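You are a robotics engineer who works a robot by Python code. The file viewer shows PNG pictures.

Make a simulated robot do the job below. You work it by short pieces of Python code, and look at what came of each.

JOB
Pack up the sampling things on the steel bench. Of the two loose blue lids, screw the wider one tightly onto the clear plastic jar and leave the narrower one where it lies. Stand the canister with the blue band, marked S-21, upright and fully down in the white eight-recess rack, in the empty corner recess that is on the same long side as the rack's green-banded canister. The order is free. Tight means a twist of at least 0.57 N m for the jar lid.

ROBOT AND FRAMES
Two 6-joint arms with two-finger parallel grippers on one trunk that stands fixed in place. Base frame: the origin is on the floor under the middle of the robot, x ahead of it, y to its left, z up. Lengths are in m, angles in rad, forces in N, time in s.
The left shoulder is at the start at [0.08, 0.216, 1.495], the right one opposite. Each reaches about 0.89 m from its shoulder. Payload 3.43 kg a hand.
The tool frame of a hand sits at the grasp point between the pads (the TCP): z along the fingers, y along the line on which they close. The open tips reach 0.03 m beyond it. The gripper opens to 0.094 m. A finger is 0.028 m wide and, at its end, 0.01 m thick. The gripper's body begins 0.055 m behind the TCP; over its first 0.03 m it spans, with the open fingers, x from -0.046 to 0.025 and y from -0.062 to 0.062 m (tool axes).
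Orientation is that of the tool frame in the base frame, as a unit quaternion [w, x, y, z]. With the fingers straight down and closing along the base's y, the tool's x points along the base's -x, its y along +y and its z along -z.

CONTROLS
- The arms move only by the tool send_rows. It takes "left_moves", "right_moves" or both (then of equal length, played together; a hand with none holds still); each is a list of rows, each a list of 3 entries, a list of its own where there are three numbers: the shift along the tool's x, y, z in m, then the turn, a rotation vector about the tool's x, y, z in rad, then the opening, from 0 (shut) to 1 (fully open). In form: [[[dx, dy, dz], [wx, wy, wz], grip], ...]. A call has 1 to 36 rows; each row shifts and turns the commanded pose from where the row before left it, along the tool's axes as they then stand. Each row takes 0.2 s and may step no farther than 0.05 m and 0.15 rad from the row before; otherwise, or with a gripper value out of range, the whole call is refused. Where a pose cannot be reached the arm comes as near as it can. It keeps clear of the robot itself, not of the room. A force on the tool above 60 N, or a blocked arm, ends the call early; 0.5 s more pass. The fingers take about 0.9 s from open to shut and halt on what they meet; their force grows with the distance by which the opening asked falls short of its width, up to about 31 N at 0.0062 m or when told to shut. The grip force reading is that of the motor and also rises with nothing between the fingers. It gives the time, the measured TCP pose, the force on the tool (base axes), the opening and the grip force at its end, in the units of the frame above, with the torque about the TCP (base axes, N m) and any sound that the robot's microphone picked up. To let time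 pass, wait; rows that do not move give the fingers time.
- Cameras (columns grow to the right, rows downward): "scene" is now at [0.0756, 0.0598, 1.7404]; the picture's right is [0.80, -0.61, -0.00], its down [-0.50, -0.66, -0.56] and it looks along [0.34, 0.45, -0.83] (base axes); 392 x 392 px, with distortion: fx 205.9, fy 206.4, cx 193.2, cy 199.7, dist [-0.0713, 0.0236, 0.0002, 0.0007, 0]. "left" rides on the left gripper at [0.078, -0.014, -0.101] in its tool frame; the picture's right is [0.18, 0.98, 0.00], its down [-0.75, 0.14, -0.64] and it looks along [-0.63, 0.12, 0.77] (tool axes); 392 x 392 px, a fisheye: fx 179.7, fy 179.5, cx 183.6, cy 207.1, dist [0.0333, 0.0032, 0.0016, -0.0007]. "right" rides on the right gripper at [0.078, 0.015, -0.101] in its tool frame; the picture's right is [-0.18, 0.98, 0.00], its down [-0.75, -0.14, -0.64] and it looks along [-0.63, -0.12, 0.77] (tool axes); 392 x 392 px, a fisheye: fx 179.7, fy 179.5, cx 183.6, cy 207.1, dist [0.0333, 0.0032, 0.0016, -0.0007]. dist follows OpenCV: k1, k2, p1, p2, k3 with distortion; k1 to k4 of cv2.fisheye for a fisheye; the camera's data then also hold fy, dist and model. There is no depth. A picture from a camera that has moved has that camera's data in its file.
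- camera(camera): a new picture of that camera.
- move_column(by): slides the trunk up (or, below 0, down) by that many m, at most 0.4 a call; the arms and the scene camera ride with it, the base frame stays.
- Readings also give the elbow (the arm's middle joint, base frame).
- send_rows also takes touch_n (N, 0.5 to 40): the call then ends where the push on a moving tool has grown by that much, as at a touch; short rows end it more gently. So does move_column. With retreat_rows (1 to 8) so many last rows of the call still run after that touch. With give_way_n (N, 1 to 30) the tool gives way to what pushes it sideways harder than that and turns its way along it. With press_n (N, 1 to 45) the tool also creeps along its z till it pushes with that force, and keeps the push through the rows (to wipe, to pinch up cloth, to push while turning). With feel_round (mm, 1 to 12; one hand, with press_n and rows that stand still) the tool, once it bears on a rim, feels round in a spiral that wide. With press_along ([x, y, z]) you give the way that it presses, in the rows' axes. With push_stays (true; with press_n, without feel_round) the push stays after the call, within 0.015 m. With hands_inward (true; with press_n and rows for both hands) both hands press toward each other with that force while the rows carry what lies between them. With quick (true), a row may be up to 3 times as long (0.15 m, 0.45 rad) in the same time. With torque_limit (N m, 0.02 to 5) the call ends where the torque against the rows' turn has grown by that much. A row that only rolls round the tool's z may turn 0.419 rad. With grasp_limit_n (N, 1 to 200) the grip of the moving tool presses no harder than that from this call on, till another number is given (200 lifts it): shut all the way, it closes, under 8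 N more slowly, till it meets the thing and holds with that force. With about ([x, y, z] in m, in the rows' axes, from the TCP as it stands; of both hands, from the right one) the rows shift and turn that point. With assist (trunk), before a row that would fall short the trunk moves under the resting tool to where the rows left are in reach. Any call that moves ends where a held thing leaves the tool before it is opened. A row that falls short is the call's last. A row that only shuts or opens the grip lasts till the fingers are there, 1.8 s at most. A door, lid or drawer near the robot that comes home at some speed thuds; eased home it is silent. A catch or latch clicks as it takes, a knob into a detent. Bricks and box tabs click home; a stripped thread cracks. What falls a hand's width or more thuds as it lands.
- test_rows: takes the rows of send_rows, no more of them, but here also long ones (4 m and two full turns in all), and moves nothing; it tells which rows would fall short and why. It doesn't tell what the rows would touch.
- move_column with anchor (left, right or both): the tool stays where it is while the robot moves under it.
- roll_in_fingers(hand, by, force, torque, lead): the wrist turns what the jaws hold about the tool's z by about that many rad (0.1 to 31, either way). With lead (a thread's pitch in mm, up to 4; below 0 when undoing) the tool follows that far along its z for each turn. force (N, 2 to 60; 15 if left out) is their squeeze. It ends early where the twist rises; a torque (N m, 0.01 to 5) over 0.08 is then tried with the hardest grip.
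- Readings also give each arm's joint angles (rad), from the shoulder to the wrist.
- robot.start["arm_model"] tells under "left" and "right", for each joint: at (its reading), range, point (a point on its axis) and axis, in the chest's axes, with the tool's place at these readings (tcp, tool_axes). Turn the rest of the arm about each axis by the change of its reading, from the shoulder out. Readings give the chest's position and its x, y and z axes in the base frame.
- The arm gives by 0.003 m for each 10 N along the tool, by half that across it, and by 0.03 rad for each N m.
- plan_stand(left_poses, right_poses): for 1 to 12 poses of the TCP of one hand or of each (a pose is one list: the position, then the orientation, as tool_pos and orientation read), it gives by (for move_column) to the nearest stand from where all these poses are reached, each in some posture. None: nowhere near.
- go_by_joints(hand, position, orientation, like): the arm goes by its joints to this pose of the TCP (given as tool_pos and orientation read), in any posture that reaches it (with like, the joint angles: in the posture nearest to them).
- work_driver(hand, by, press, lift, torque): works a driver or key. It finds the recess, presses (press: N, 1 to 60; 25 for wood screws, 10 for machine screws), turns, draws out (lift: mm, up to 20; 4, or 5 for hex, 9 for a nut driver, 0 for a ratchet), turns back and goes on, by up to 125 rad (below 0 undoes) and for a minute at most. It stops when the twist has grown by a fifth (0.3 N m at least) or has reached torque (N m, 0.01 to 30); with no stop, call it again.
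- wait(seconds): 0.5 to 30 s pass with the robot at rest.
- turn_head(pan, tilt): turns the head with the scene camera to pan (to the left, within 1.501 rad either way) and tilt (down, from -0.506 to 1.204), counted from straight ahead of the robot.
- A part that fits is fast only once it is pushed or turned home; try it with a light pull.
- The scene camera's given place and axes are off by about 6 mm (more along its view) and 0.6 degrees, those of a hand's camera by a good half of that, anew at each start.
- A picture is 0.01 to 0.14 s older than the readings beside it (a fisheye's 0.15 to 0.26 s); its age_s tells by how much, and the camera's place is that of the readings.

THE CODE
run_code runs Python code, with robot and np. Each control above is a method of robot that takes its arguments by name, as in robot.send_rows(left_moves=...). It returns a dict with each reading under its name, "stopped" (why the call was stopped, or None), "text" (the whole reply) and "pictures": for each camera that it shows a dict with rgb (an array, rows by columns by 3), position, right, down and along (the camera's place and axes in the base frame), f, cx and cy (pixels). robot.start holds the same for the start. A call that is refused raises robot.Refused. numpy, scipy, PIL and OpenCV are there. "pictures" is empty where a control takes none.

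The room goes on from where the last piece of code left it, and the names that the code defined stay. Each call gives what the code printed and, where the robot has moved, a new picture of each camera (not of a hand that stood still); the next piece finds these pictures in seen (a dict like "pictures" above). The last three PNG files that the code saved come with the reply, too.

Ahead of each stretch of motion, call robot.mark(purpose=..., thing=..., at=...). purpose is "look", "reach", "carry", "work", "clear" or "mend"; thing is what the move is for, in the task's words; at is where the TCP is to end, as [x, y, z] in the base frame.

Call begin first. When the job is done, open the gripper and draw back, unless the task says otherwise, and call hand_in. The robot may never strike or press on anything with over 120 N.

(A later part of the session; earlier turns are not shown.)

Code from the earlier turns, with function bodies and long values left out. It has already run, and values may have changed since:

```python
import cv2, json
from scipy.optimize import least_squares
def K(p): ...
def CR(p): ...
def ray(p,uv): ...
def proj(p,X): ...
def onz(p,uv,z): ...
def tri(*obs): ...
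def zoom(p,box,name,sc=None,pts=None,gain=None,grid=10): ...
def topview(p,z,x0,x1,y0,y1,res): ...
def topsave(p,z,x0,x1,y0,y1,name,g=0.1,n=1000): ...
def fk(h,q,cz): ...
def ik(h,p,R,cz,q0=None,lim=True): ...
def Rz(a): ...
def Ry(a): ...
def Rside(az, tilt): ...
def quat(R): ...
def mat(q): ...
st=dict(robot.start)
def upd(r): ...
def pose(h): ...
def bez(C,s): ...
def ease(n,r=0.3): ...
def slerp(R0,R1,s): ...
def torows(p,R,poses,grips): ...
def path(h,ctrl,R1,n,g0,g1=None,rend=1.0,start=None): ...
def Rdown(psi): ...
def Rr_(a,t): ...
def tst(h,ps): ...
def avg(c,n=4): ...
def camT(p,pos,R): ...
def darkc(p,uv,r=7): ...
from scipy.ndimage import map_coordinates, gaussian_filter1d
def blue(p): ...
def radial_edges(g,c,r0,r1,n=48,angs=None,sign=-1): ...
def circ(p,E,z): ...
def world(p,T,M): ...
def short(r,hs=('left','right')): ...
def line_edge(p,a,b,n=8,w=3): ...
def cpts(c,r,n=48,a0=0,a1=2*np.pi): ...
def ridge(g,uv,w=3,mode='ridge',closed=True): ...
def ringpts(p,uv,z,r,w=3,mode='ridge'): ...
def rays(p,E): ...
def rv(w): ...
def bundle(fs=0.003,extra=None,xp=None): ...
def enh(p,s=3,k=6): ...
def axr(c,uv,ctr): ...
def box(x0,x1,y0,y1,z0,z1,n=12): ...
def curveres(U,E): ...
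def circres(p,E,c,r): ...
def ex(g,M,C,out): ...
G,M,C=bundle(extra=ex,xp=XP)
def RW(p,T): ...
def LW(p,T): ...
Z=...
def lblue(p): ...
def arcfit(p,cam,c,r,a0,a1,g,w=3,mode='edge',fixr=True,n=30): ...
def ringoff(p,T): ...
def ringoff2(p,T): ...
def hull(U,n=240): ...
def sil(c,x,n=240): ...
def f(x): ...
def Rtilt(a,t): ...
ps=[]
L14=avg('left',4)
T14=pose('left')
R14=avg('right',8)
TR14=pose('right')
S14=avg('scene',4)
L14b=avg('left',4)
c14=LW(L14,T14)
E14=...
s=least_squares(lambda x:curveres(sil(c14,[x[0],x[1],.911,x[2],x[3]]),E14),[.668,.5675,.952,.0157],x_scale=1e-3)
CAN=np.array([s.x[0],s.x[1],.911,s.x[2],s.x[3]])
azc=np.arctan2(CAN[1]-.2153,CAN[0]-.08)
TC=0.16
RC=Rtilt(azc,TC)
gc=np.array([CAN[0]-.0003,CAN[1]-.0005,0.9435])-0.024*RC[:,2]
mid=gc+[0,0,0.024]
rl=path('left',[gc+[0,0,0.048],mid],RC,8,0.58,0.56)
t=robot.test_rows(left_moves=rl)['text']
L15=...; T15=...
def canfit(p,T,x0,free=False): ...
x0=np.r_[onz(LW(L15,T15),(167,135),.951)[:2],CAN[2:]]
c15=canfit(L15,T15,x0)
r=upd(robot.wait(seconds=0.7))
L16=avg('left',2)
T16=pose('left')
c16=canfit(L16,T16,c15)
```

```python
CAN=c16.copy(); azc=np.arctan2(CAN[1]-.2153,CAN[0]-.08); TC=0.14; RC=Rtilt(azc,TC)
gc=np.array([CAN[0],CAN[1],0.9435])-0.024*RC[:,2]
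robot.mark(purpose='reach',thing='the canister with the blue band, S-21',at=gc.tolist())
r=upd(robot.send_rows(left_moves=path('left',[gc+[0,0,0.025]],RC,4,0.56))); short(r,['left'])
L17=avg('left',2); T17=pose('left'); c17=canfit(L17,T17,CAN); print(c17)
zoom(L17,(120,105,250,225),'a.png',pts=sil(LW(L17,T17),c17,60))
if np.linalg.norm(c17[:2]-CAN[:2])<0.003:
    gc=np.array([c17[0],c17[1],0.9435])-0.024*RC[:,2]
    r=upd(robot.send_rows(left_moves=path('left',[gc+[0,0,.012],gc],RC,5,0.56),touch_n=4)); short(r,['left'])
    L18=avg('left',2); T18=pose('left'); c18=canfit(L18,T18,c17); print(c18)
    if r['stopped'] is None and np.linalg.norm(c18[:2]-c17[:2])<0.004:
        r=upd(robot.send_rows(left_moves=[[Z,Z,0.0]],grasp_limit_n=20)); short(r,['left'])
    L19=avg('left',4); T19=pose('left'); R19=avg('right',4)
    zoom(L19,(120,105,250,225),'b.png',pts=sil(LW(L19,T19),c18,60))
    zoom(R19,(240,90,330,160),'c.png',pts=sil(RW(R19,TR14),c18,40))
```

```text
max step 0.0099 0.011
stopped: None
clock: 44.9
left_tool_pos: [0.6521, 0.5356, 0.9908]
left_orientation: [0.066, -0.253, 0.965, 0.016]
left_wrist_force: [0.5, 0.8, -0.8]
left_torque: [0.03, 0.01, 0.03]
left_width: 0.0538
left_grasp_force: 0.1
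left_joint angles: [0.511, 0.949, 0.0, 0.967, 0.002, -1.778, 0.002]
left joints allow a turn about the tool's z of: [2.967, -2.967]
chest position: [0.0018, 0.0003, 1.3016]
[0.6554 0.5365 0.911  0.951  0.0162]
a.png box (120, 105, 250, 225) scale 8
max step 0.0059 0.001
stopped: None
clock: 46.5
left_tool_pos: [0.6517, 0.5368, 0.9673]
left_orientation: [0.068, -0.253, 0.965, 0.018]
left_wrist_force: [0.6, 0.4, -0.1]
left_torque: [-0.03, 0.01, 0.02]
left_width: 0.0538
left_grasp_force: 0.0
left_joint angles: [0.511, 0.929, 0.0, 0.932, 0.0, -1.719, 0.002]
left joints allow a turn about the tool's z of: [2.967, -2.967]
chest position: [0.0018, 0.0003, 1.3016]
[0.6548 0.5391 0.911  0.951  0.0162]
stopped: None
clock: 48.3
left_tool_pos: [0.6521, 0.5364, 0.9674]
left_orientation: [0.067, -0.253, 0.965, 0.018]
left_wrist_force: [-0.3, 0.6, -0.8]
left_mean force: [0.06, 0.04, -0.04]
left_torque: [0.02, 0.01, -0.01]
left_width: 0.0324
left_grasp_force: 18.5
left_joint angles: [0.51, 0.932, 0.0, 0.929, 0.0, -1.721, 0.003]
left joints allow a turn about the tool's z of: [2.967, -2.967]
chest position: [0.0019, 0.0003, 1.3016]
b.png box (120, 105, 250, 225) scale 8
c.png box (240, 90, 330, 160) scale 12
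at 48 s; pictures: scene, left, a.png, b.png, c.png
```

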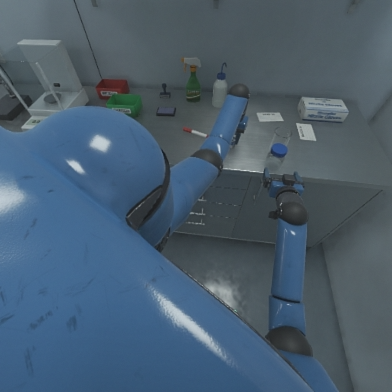

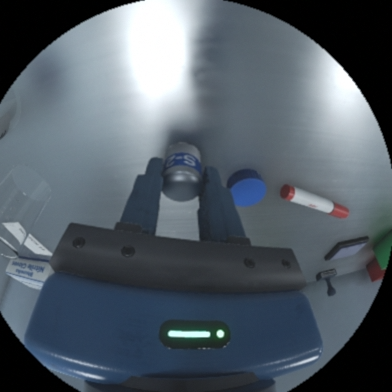

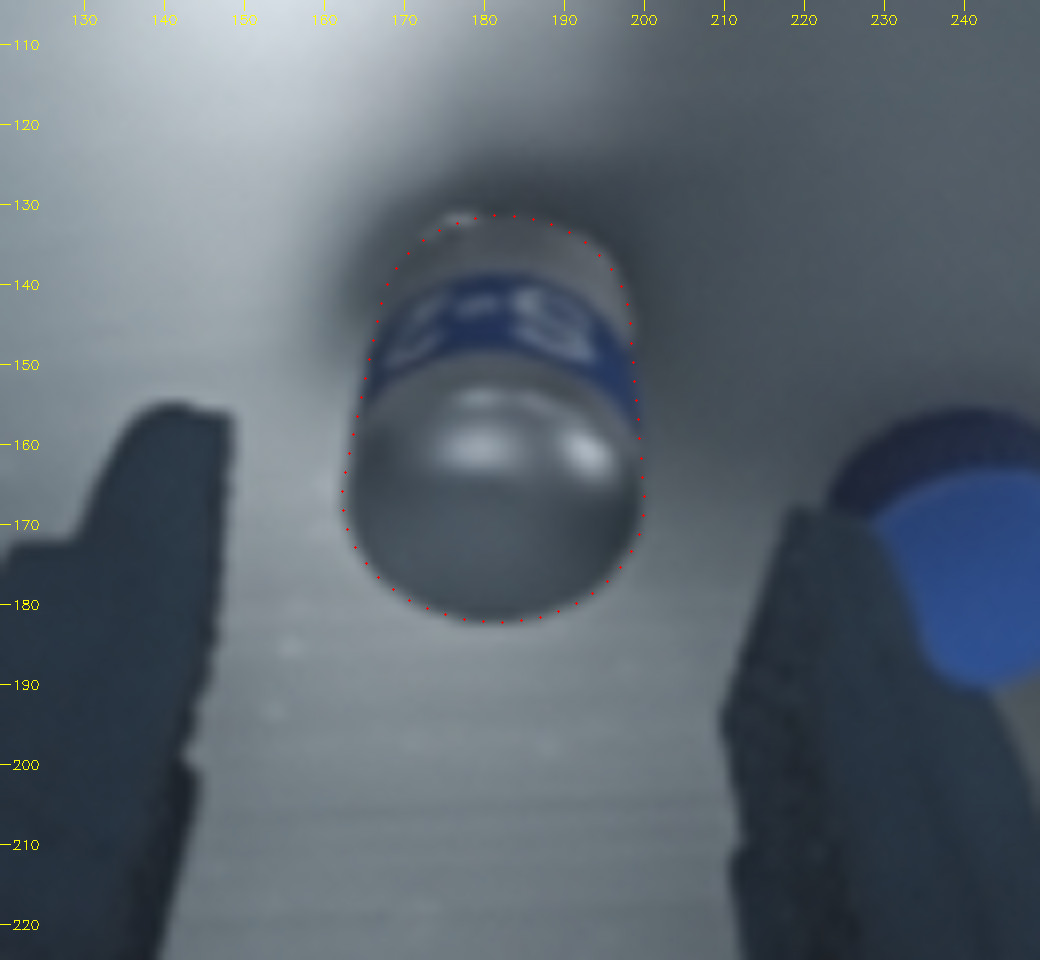

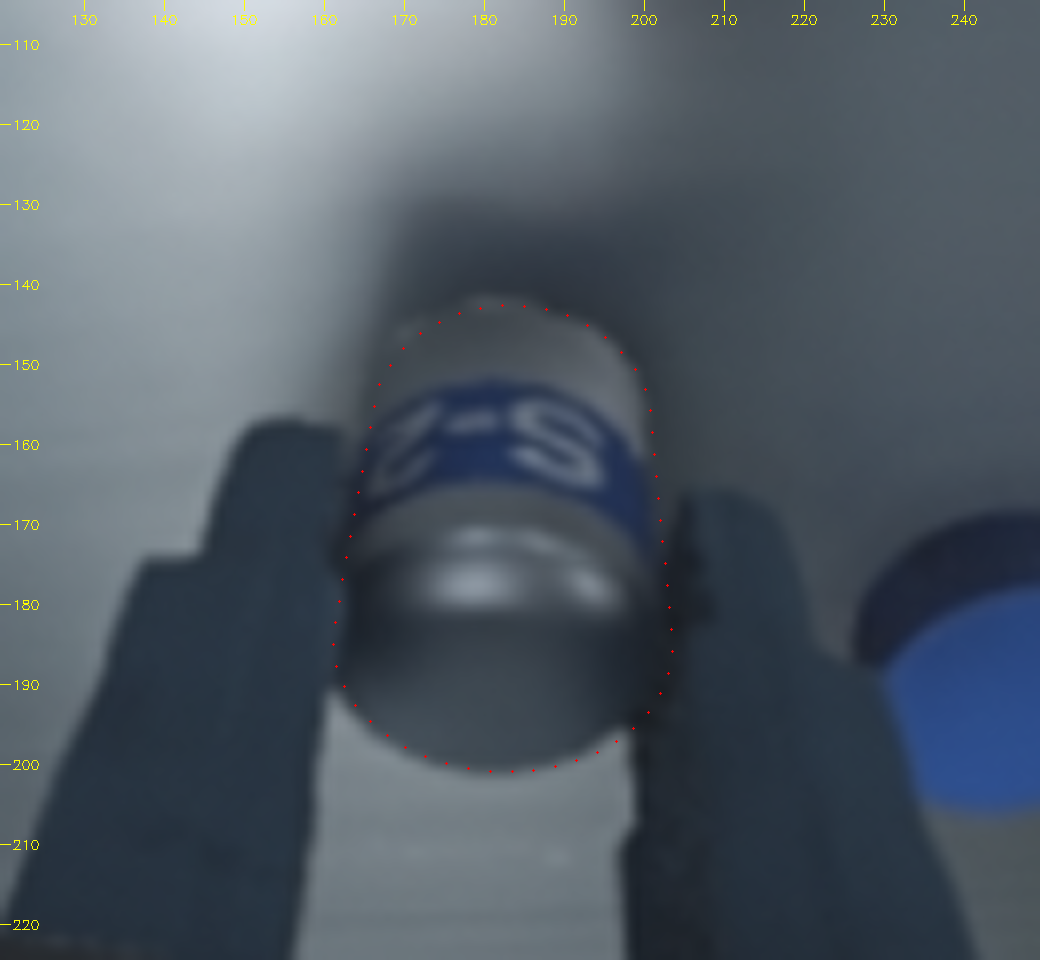

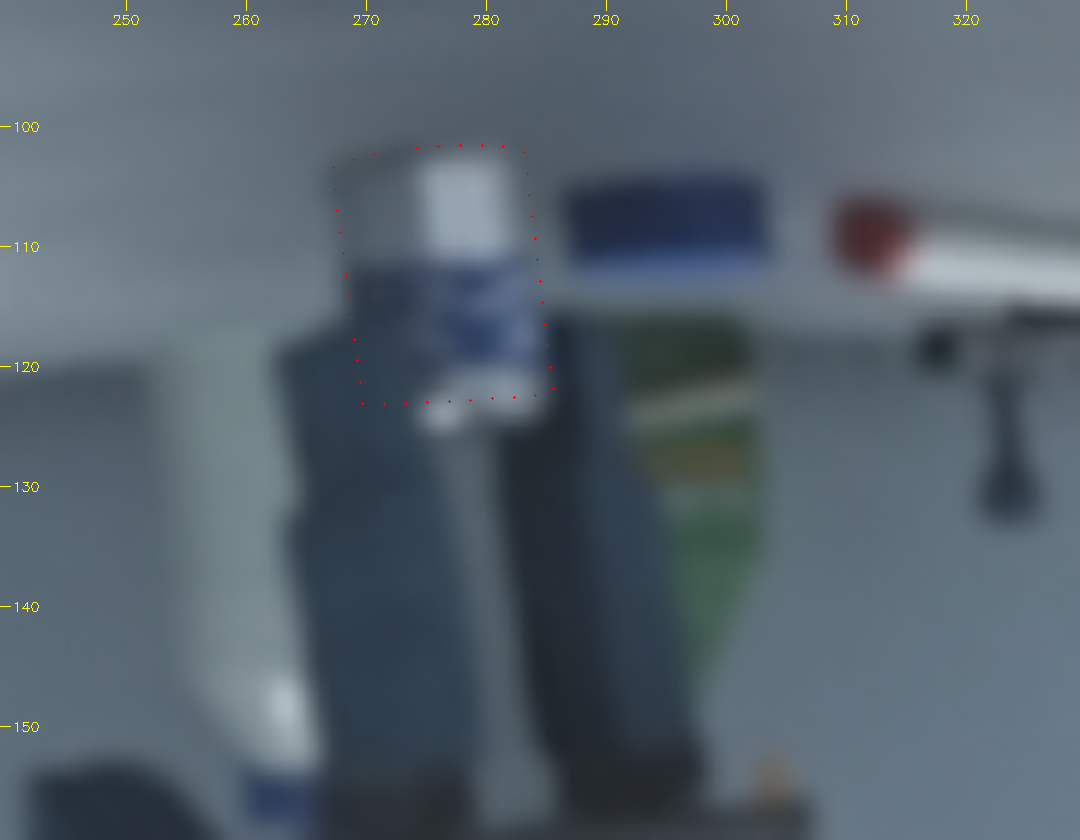

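```python
c19=canfit(L19,T19,c18); print(c19)
BOT=T19[1].T@(np.array([c19[0],c19[1],.911])-T19[0]); UP=T19[1].T@np.array([0,0,1.]); print(BOT,UP)
CELL=np.array([0.1895,0.850]); SH=np.array([.08,.2153])
azr=np.arctan2(*(CELL-SH)[::-1]); p,R=pose('left')
RK=Rz(azr-azc)@R; pk=np.r_[CELL,0.964]-RK@BOT
a0=np.arctan2(*(p[:2]-SH)[::-1]); a1=np.arctan2(*(pk[:2]-SH)[::-1]); r0=np.linalg.norm(p[:2]-SH); r1=np.linalg.norm(pk[:2]-SH)
ps=[]
for s_ in ease(22,0.25):
    u,rad,z=bez([[0,r0,p[2]],[0,r0,p[2]+.075],[.35,.61,1.04],[.7,.61,1.045],[1,r1,pk[2]]],s_); a=a0+(a1-a0)*u
    ps.append((np.r_[SH+rad*np.array([np.cos(a),np.sin(a)]),z],Rz((azr-azc)*u)@R))
rl=torows(p,R,ps,[0]*len(ps)); print(max(np.linalg.norm(x[0]) for x in rl)); print(np.array([P for P,_ in ps])[:9])
t=robot.test_rows(left_moves=rl)['text']; print(t)
if t.startswith('every'):
    robot.mark(purpose='carry',thing='the canister S-21, to the empty corner recess on the green-banded canister\'s long side',at=(pk-[0,0,.05]).tolist())
    r=upd(robot.send_rows(left_moves=rl)); short(r,['left'])
    L20=avg('left',6); T20=pose('left')
    zoom(L20,(110,40,370,260),'a.png',gain=1)
    topsave(LW(L20,T20),0.932,0.0,0.3,0.78,1.08,'b.png',g=0.05)
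```

```text
[0.655  0.5379 0.911  0.951  0.0162]
[ 0.0046 -0.0001  0.0563] [-0.1384  0.0008 -0.9904]
0.039725992874857334
[[0.652  0.5365 0.9697]
 [0.6513 0.5373 0.9762]
 [0.6485 0.5404 0.9856]
 [0.6421 0.5476 0.996 ]
 [0.6314 0.5594 1.0061]
 [0.6166 0.5753 1.0146]
 [0.5985 0.5938 1.0215]
 [0.5773 0.6144 1.0269]
 [0.5534 0.6362 1.031 ]]
every row is in reach
stopped: None
clock: 53.3
left_tool_pos: [0.1926, 0.8476, 1.0188]
left_orientation: [0.055, -0.641, 0.764, 0.045]
left_wrist_force: [0.0, -0.3, -0.4]
left_torque: [-0.01, 0.0, 0.02]
left_width: 0.0324
left_grasp_force: 18.5
left_joint angles: [1.396, 0.927, 0.0, 1.103, 0.003, -1.89, 0.0]
left joints allow a turn about the tool's z of: [2.967, -2.967]
chest position: [0.0018, 0.0004, 1.3016]
a.png box (110, 40, 370, 260) scale 4
at 53 s; pictures: scene, left, a.png, b.png
```

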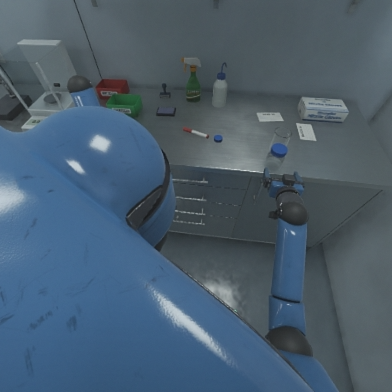

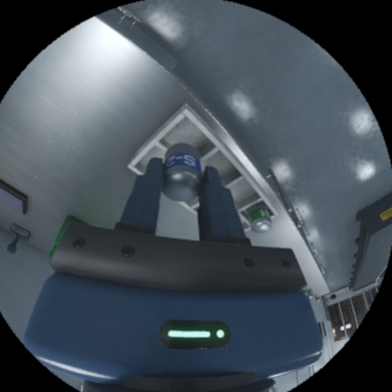

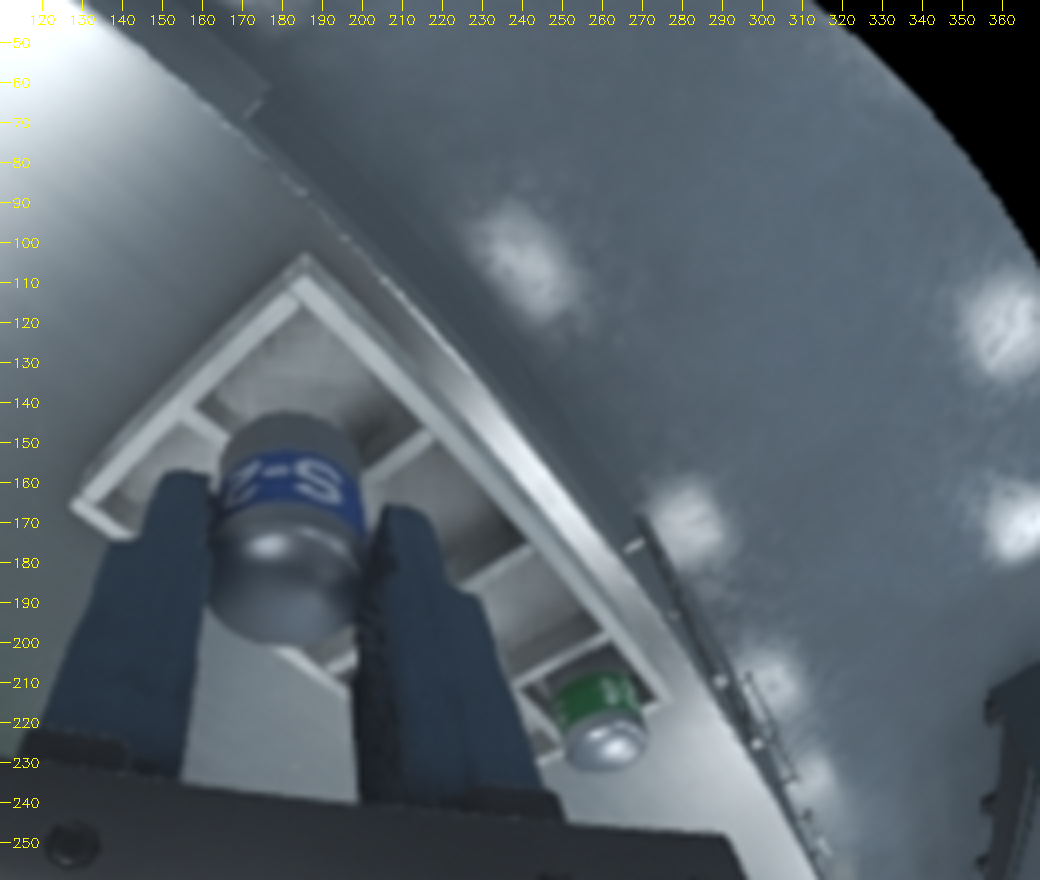

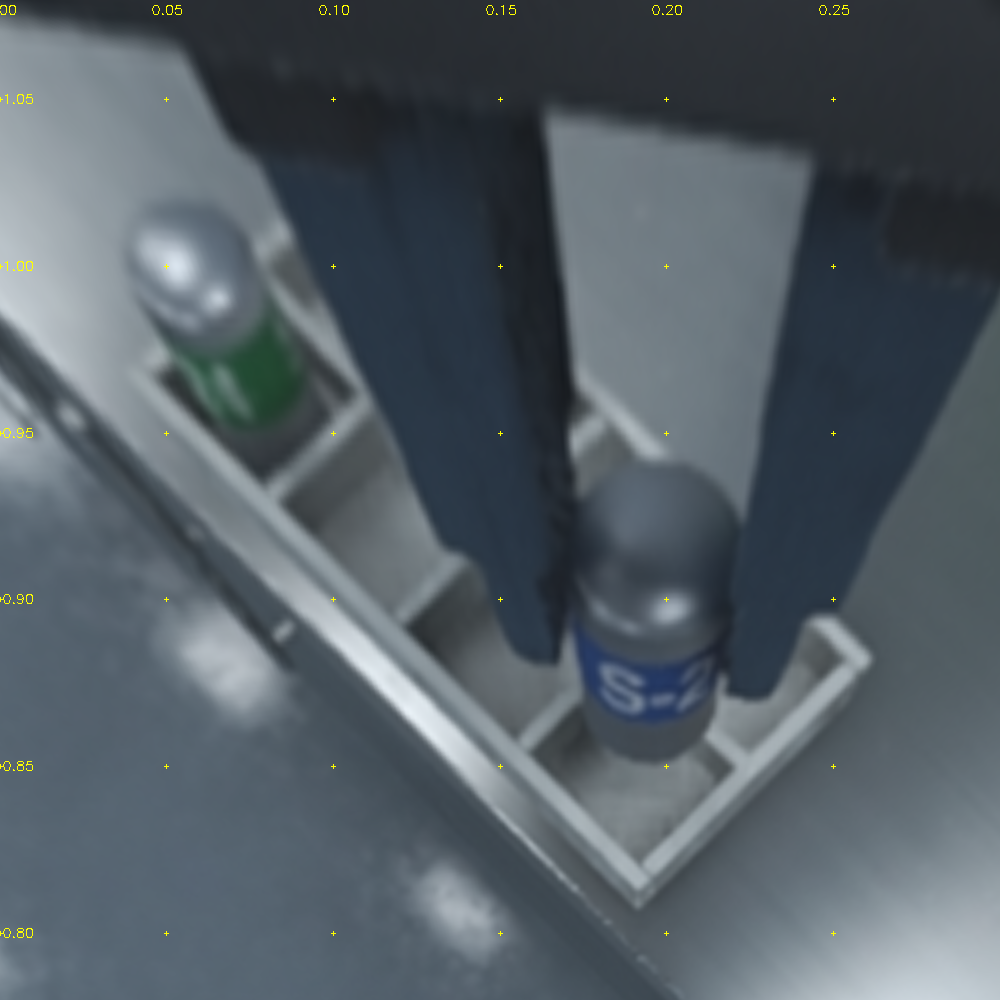

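```python
c20=LW(L20,T20)
for a,b in[((185.7,108.3),(196.5,75)),((126.5,165.5),(227.5,122.7)),((154.5,142.5),(214.3,98)),((218.5,146.5),(227,59.5)),((244.5,175.5),(255,46.5)),((263.5,198),(281,35))]:
    print(tri((c20,a),(C['L0'],b)))
for z in(.928,.932,.936):
    q=[onz(c20,uv,z) for uv in[(185,115.5),(157.8,141.3),(215.3,145.3)]]; print(z,(q[1]+q[2])/2,np.linalg.norm(q[1]-q[0]),np.linalg.norm(q[2]-q[0]))
print('can bottom',T20[0]+T20[1]@BOT,'up',T20[1]@UP)
b=T20[0]+T20[1]@BOT
q=[onz(c20,uv,.932) for uv in[(185,115.5),(157.8,141.3),(215.3,145.3)]]; CELL=((q[1]+q[2])/2)[:2]
zoom(L20,(135,95,245,210),'a.png',gain=1,pts=np.r_[sil(c20,[b[0],b[1],b[2],b[2]+.04,.0162],60),proj(c20,cpts([*CELL,.932],.0162)),proj(c20,q)])
```

```text
(array([0.1917, 0.8107, 0.9395]), [0.0004, 0.0004])
(array([0.2614, 0.8818, 0.9318]), [0.0006, 0.0006])
(array([0.2228, 0.8467, 0.9403]), [0.0002, 0.0002])
(array([0.1554, 0.8523, 0.9358]), [0.0007, 0.0007])
(array([0.1177, 0.8915, 0.9335]), [0.0, 0.0])
(array([0.0793, 0.9292, 0.9336]), [0.0001, 0.0001])
0.928 [0.1898 0.8536 0.928 ] 0.04188164544428143 0.04743694017975351
0.932 [0.1898 0.8515 0.932 ] 0.040936812919784876 0.046366782513573575
0.936 [0.1898 0.8493 0.936 ] 0.039991980395288305 0.04529662484739368
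can bottom [0.1934 0.851  0.9624] up [-0.0031 -0.0029  1.    ]
a.png box (135, 95, 245, 210) scale 9
at 53 s; pictures: a.png
```

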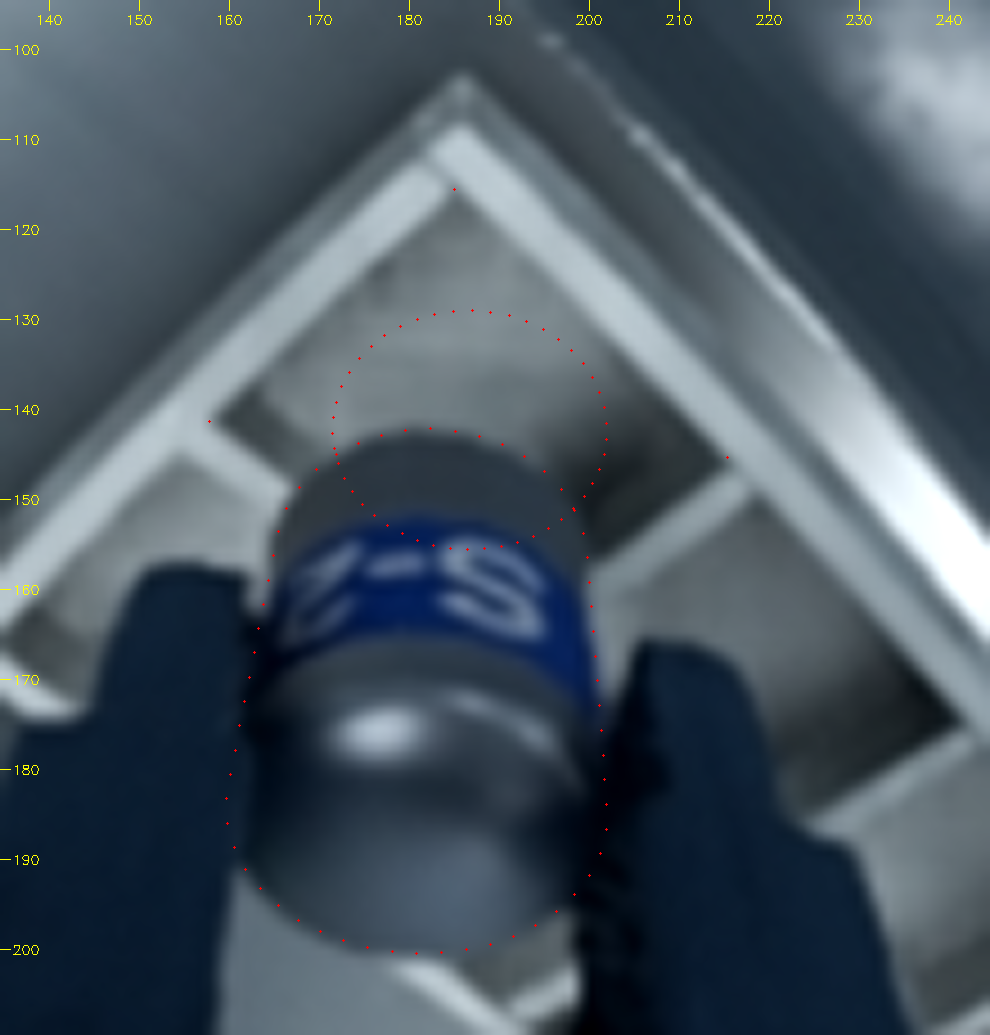

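```python
CELL=np.array([0.1898,0.8505]); p,R=pose('left'); b=p+R@BOT
zs=list(np.linspace(b[2]-.003,0.9215,9))+list(np.arange(0.9195,0.9075,-0.0015))
ps=[(np.r_[b[:2]+(CELL-b[:2])*min(1,(i+1)/3),z]-R@BOT,R) for i,z in enumerate(zs)]
r=upd(robot.send_rows(left_moves=torows(p,R,ps,[0]*len(ps)),touch_n=4)); short(r,['left'])
L21=avg('left',6); T21=pose('left'); b=T21[0]+T21[1]@BOT; print('bottom',b)
zoom(L21,(115,100,265,230),'a.png',gain=1,pts=sil(LW(L21,T21),[b[0],b[1],b[2],b[2]+.04,.0162],60))
topsave(LW(L21,T21),0.934,0.0,0.3,0.78,1.08,'b.png',g=0.05)
```

```text
stopped: stopped in row 16 (left hand): the force on the tool changed by as much as was asked; the commanded pose now lies on the row's line, as far along as the tool got
clock: 57.0
left_tool_pos: [0.1862, 0.8467, 0.9722]
left_orientation: [0.055, -0.641, 0.764, 0.046]
left_wrist_force: [0.8, 0.0, 0.5]
left_torque: [-0.01, 0.05, 0.0]
left_width: 0.0324
left_grasp_force: 19.0
left_joint angles: [1.403, 0.871, 0.0, 1.065, 0.0, -1.792, -0.007]
left joints allow a turn about the tool's z of: [2.967, -2.967]
chest position: [0.0016, 0.0002, 1.3016]
stopped in row 16 (left hand): the force on the tool changed by as much as was asked; the commanded pose now lies on the row's line, as far along as the tool got
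bottom [0.187  0.8502 0.9158]
a.png box (115, 100, 265, 230) scale 7
at 57 s; pictures: scene, left, a.png, b.png
```

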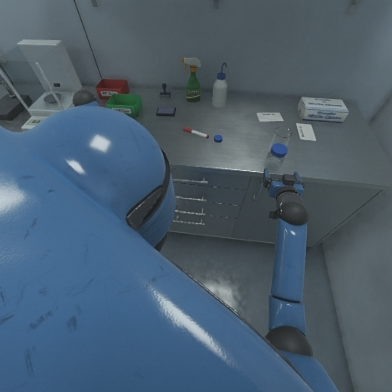

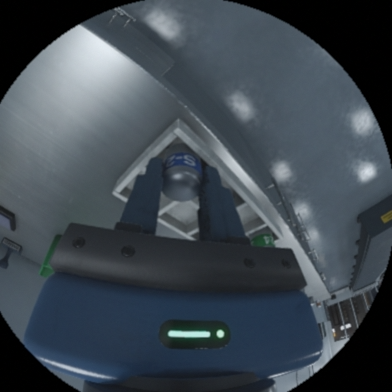

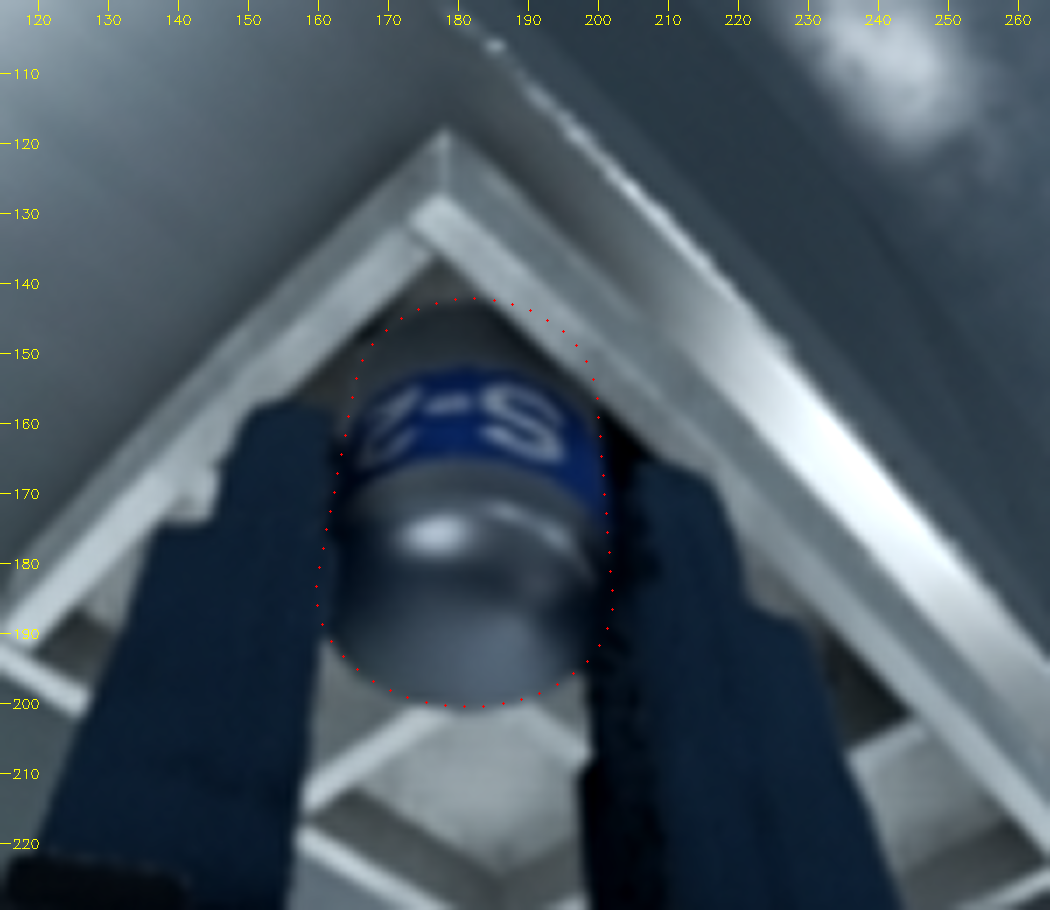

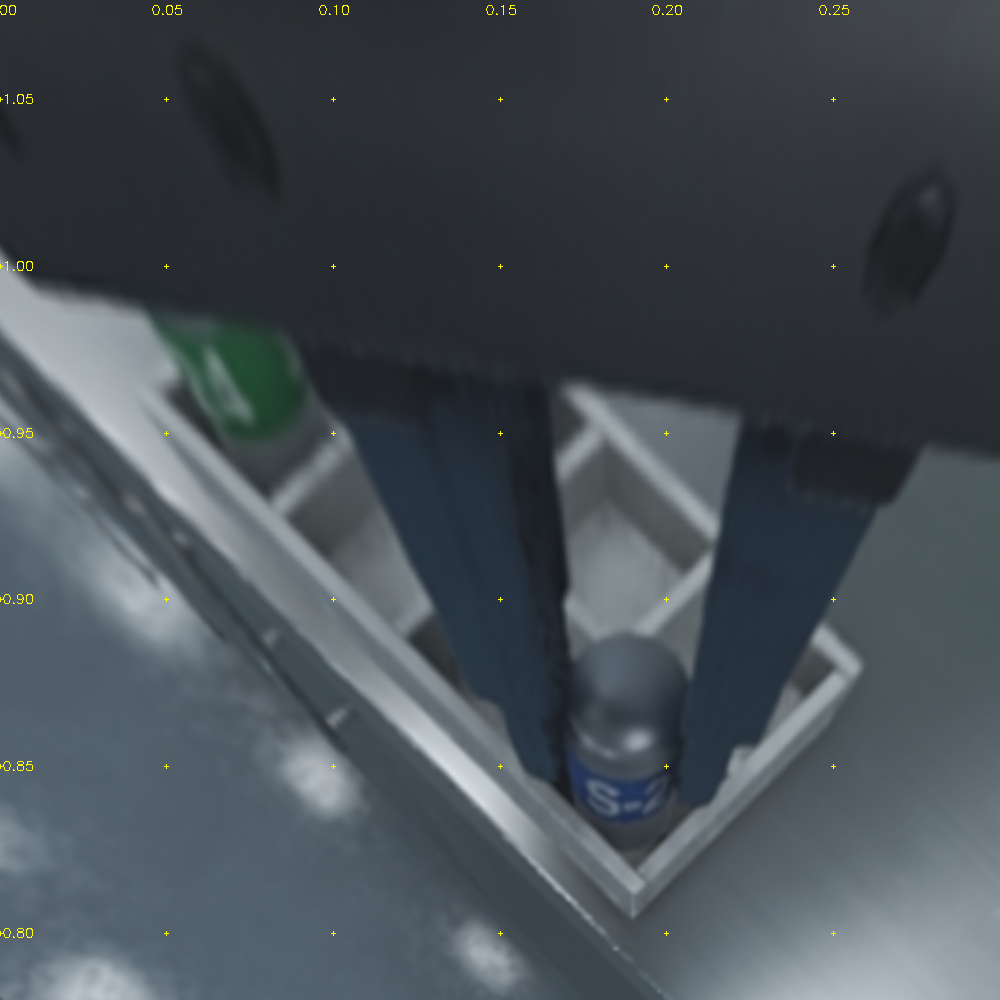

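```python
p,R=pose('left'); RE=Rtilt(azr,0.3); pe=p+[0,0,0.125]
n=10; ss=ease(n)
ps=[(p+(pe-p)*s_,slerp(R,RE,np.clip((s_-.2)/.8,0,1))) for s_ in ss]
rl=[[Z,Z,0.56]]+torows(p,R,ps,[0.56+0.44*np.clip((s_-.1)/.6,0,1) for s_ in ss])
t=robot.test_rows(left_moves=rl)['text']; print(t)
if t.startswith('every'):
    robot.mark(purpose='clear',thing='the canister S-21 in the rack',at=pe.tolist())
    r=upd(robot.send_rows(left_moves=rl)); short(r)
    L22=avg('left',6); T22=pose('left'); R22=avg('right',6); S22=avg('scene',4)
    c22=canfit(L22,T22,[.188,.85,.915,.955,.0162]); print(c22)
    zoom(L22,(120,55,290,200),'a.png',gain=1,pts=sil(LW(L22,T22),c22,60))
    zoom(R22,(135,85,335,195),'b.png',gain=1,pts=np.r_[sil(RW(R22,TR14),[.7055,.3405,.9955,1.0105,.0302],60),sil(RW(R22,TR14),[*G['csmall'][:2],.911,G['csmall'][2],.0195],40)])
    zoom(S22,(80,40,380,220),'c.png',grid=20)
```

```text
every row is in reach
stopped: None
clock: 60.1
left_tool_pos: [0.1877, 0.8462, 1.0975]
left_orientation: [0.112, -0.639, 0.755, 0.095]
left_wrist_force: [0.7, 0.2, 0.1]
left_torque: [0.02, -0.01, 0.0]
left_width: 0.0939
left_grasp_force: 0.0
left_joint angles: [1.4, 0.937, 0.0, 1.339, -0.002, -1.979, 0.003]
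right_tool_pos: [0.6011, 0.2457, 1.0031]
right_orientation: [0.545, -0.289, 0.76, 0.205]
right_wrist_force: [0.3, 0.5, 0.1]
right_torque: [0.05, 0.02, -0.02]
right_width: 0.094
right_grasp_force: 0.1
right_joint angles: [-0.724, 0.452, 0.0, 1.477, 0.002, -0.684, -0.005]
left joints allow a turn about the tool's z of: [2.967, -2.967]
chest position: [0.0016, 0.0004, 1.3016]
[0.1898 0.8488 0.915  0.955  0.0162]
a.png box (120, 55, 290, 200) scale 6
b.png box (135, 85, 335, 195) scale 5
c.png box (80, 40, 380, 220) scale 3
at 60 s; pictures: scene, left, a.png, b.png, c.png
```

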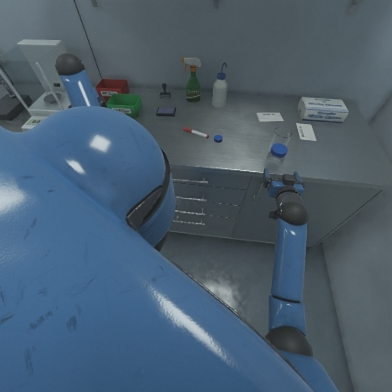

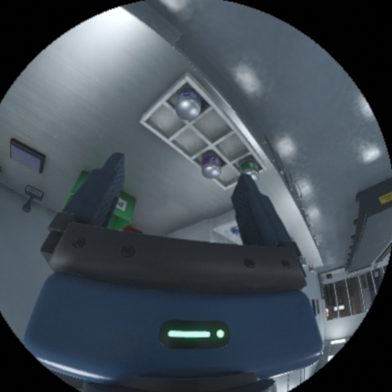

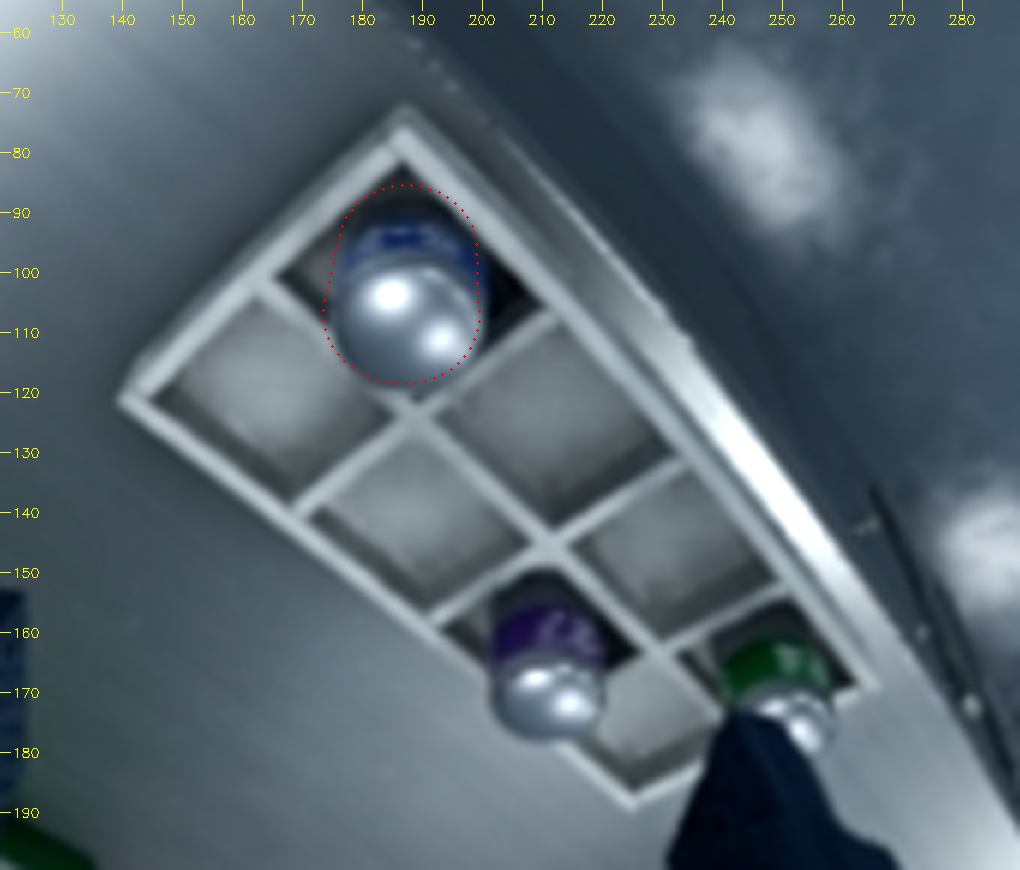

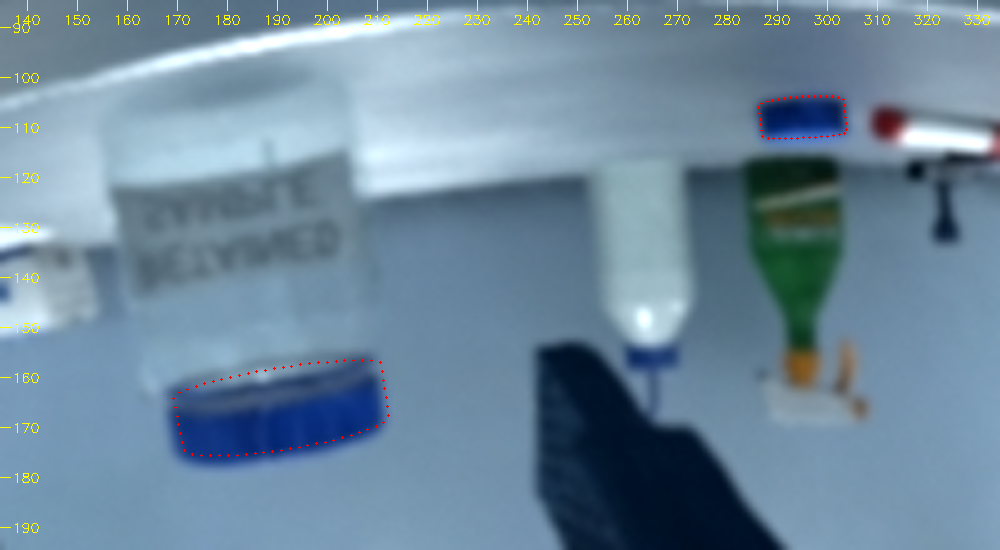

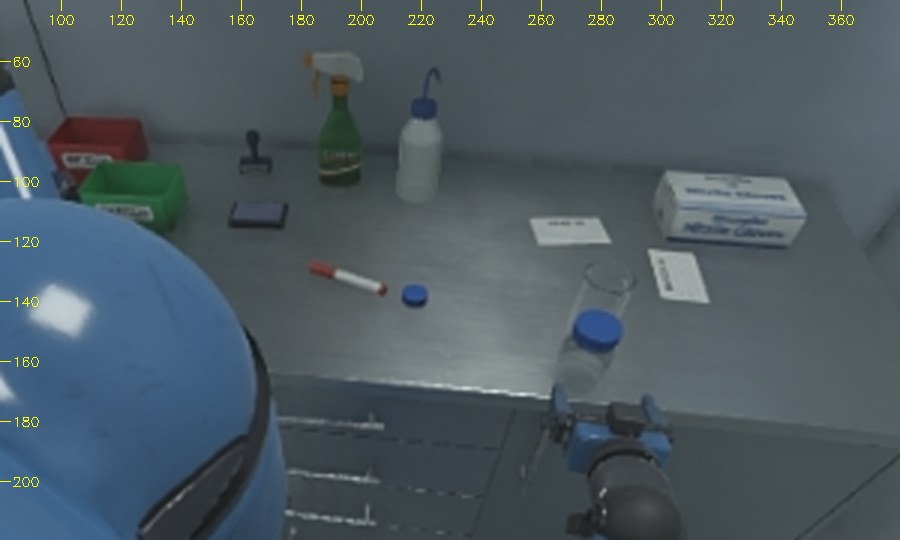

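Request:
hand_in()

```text
Handed in.
```

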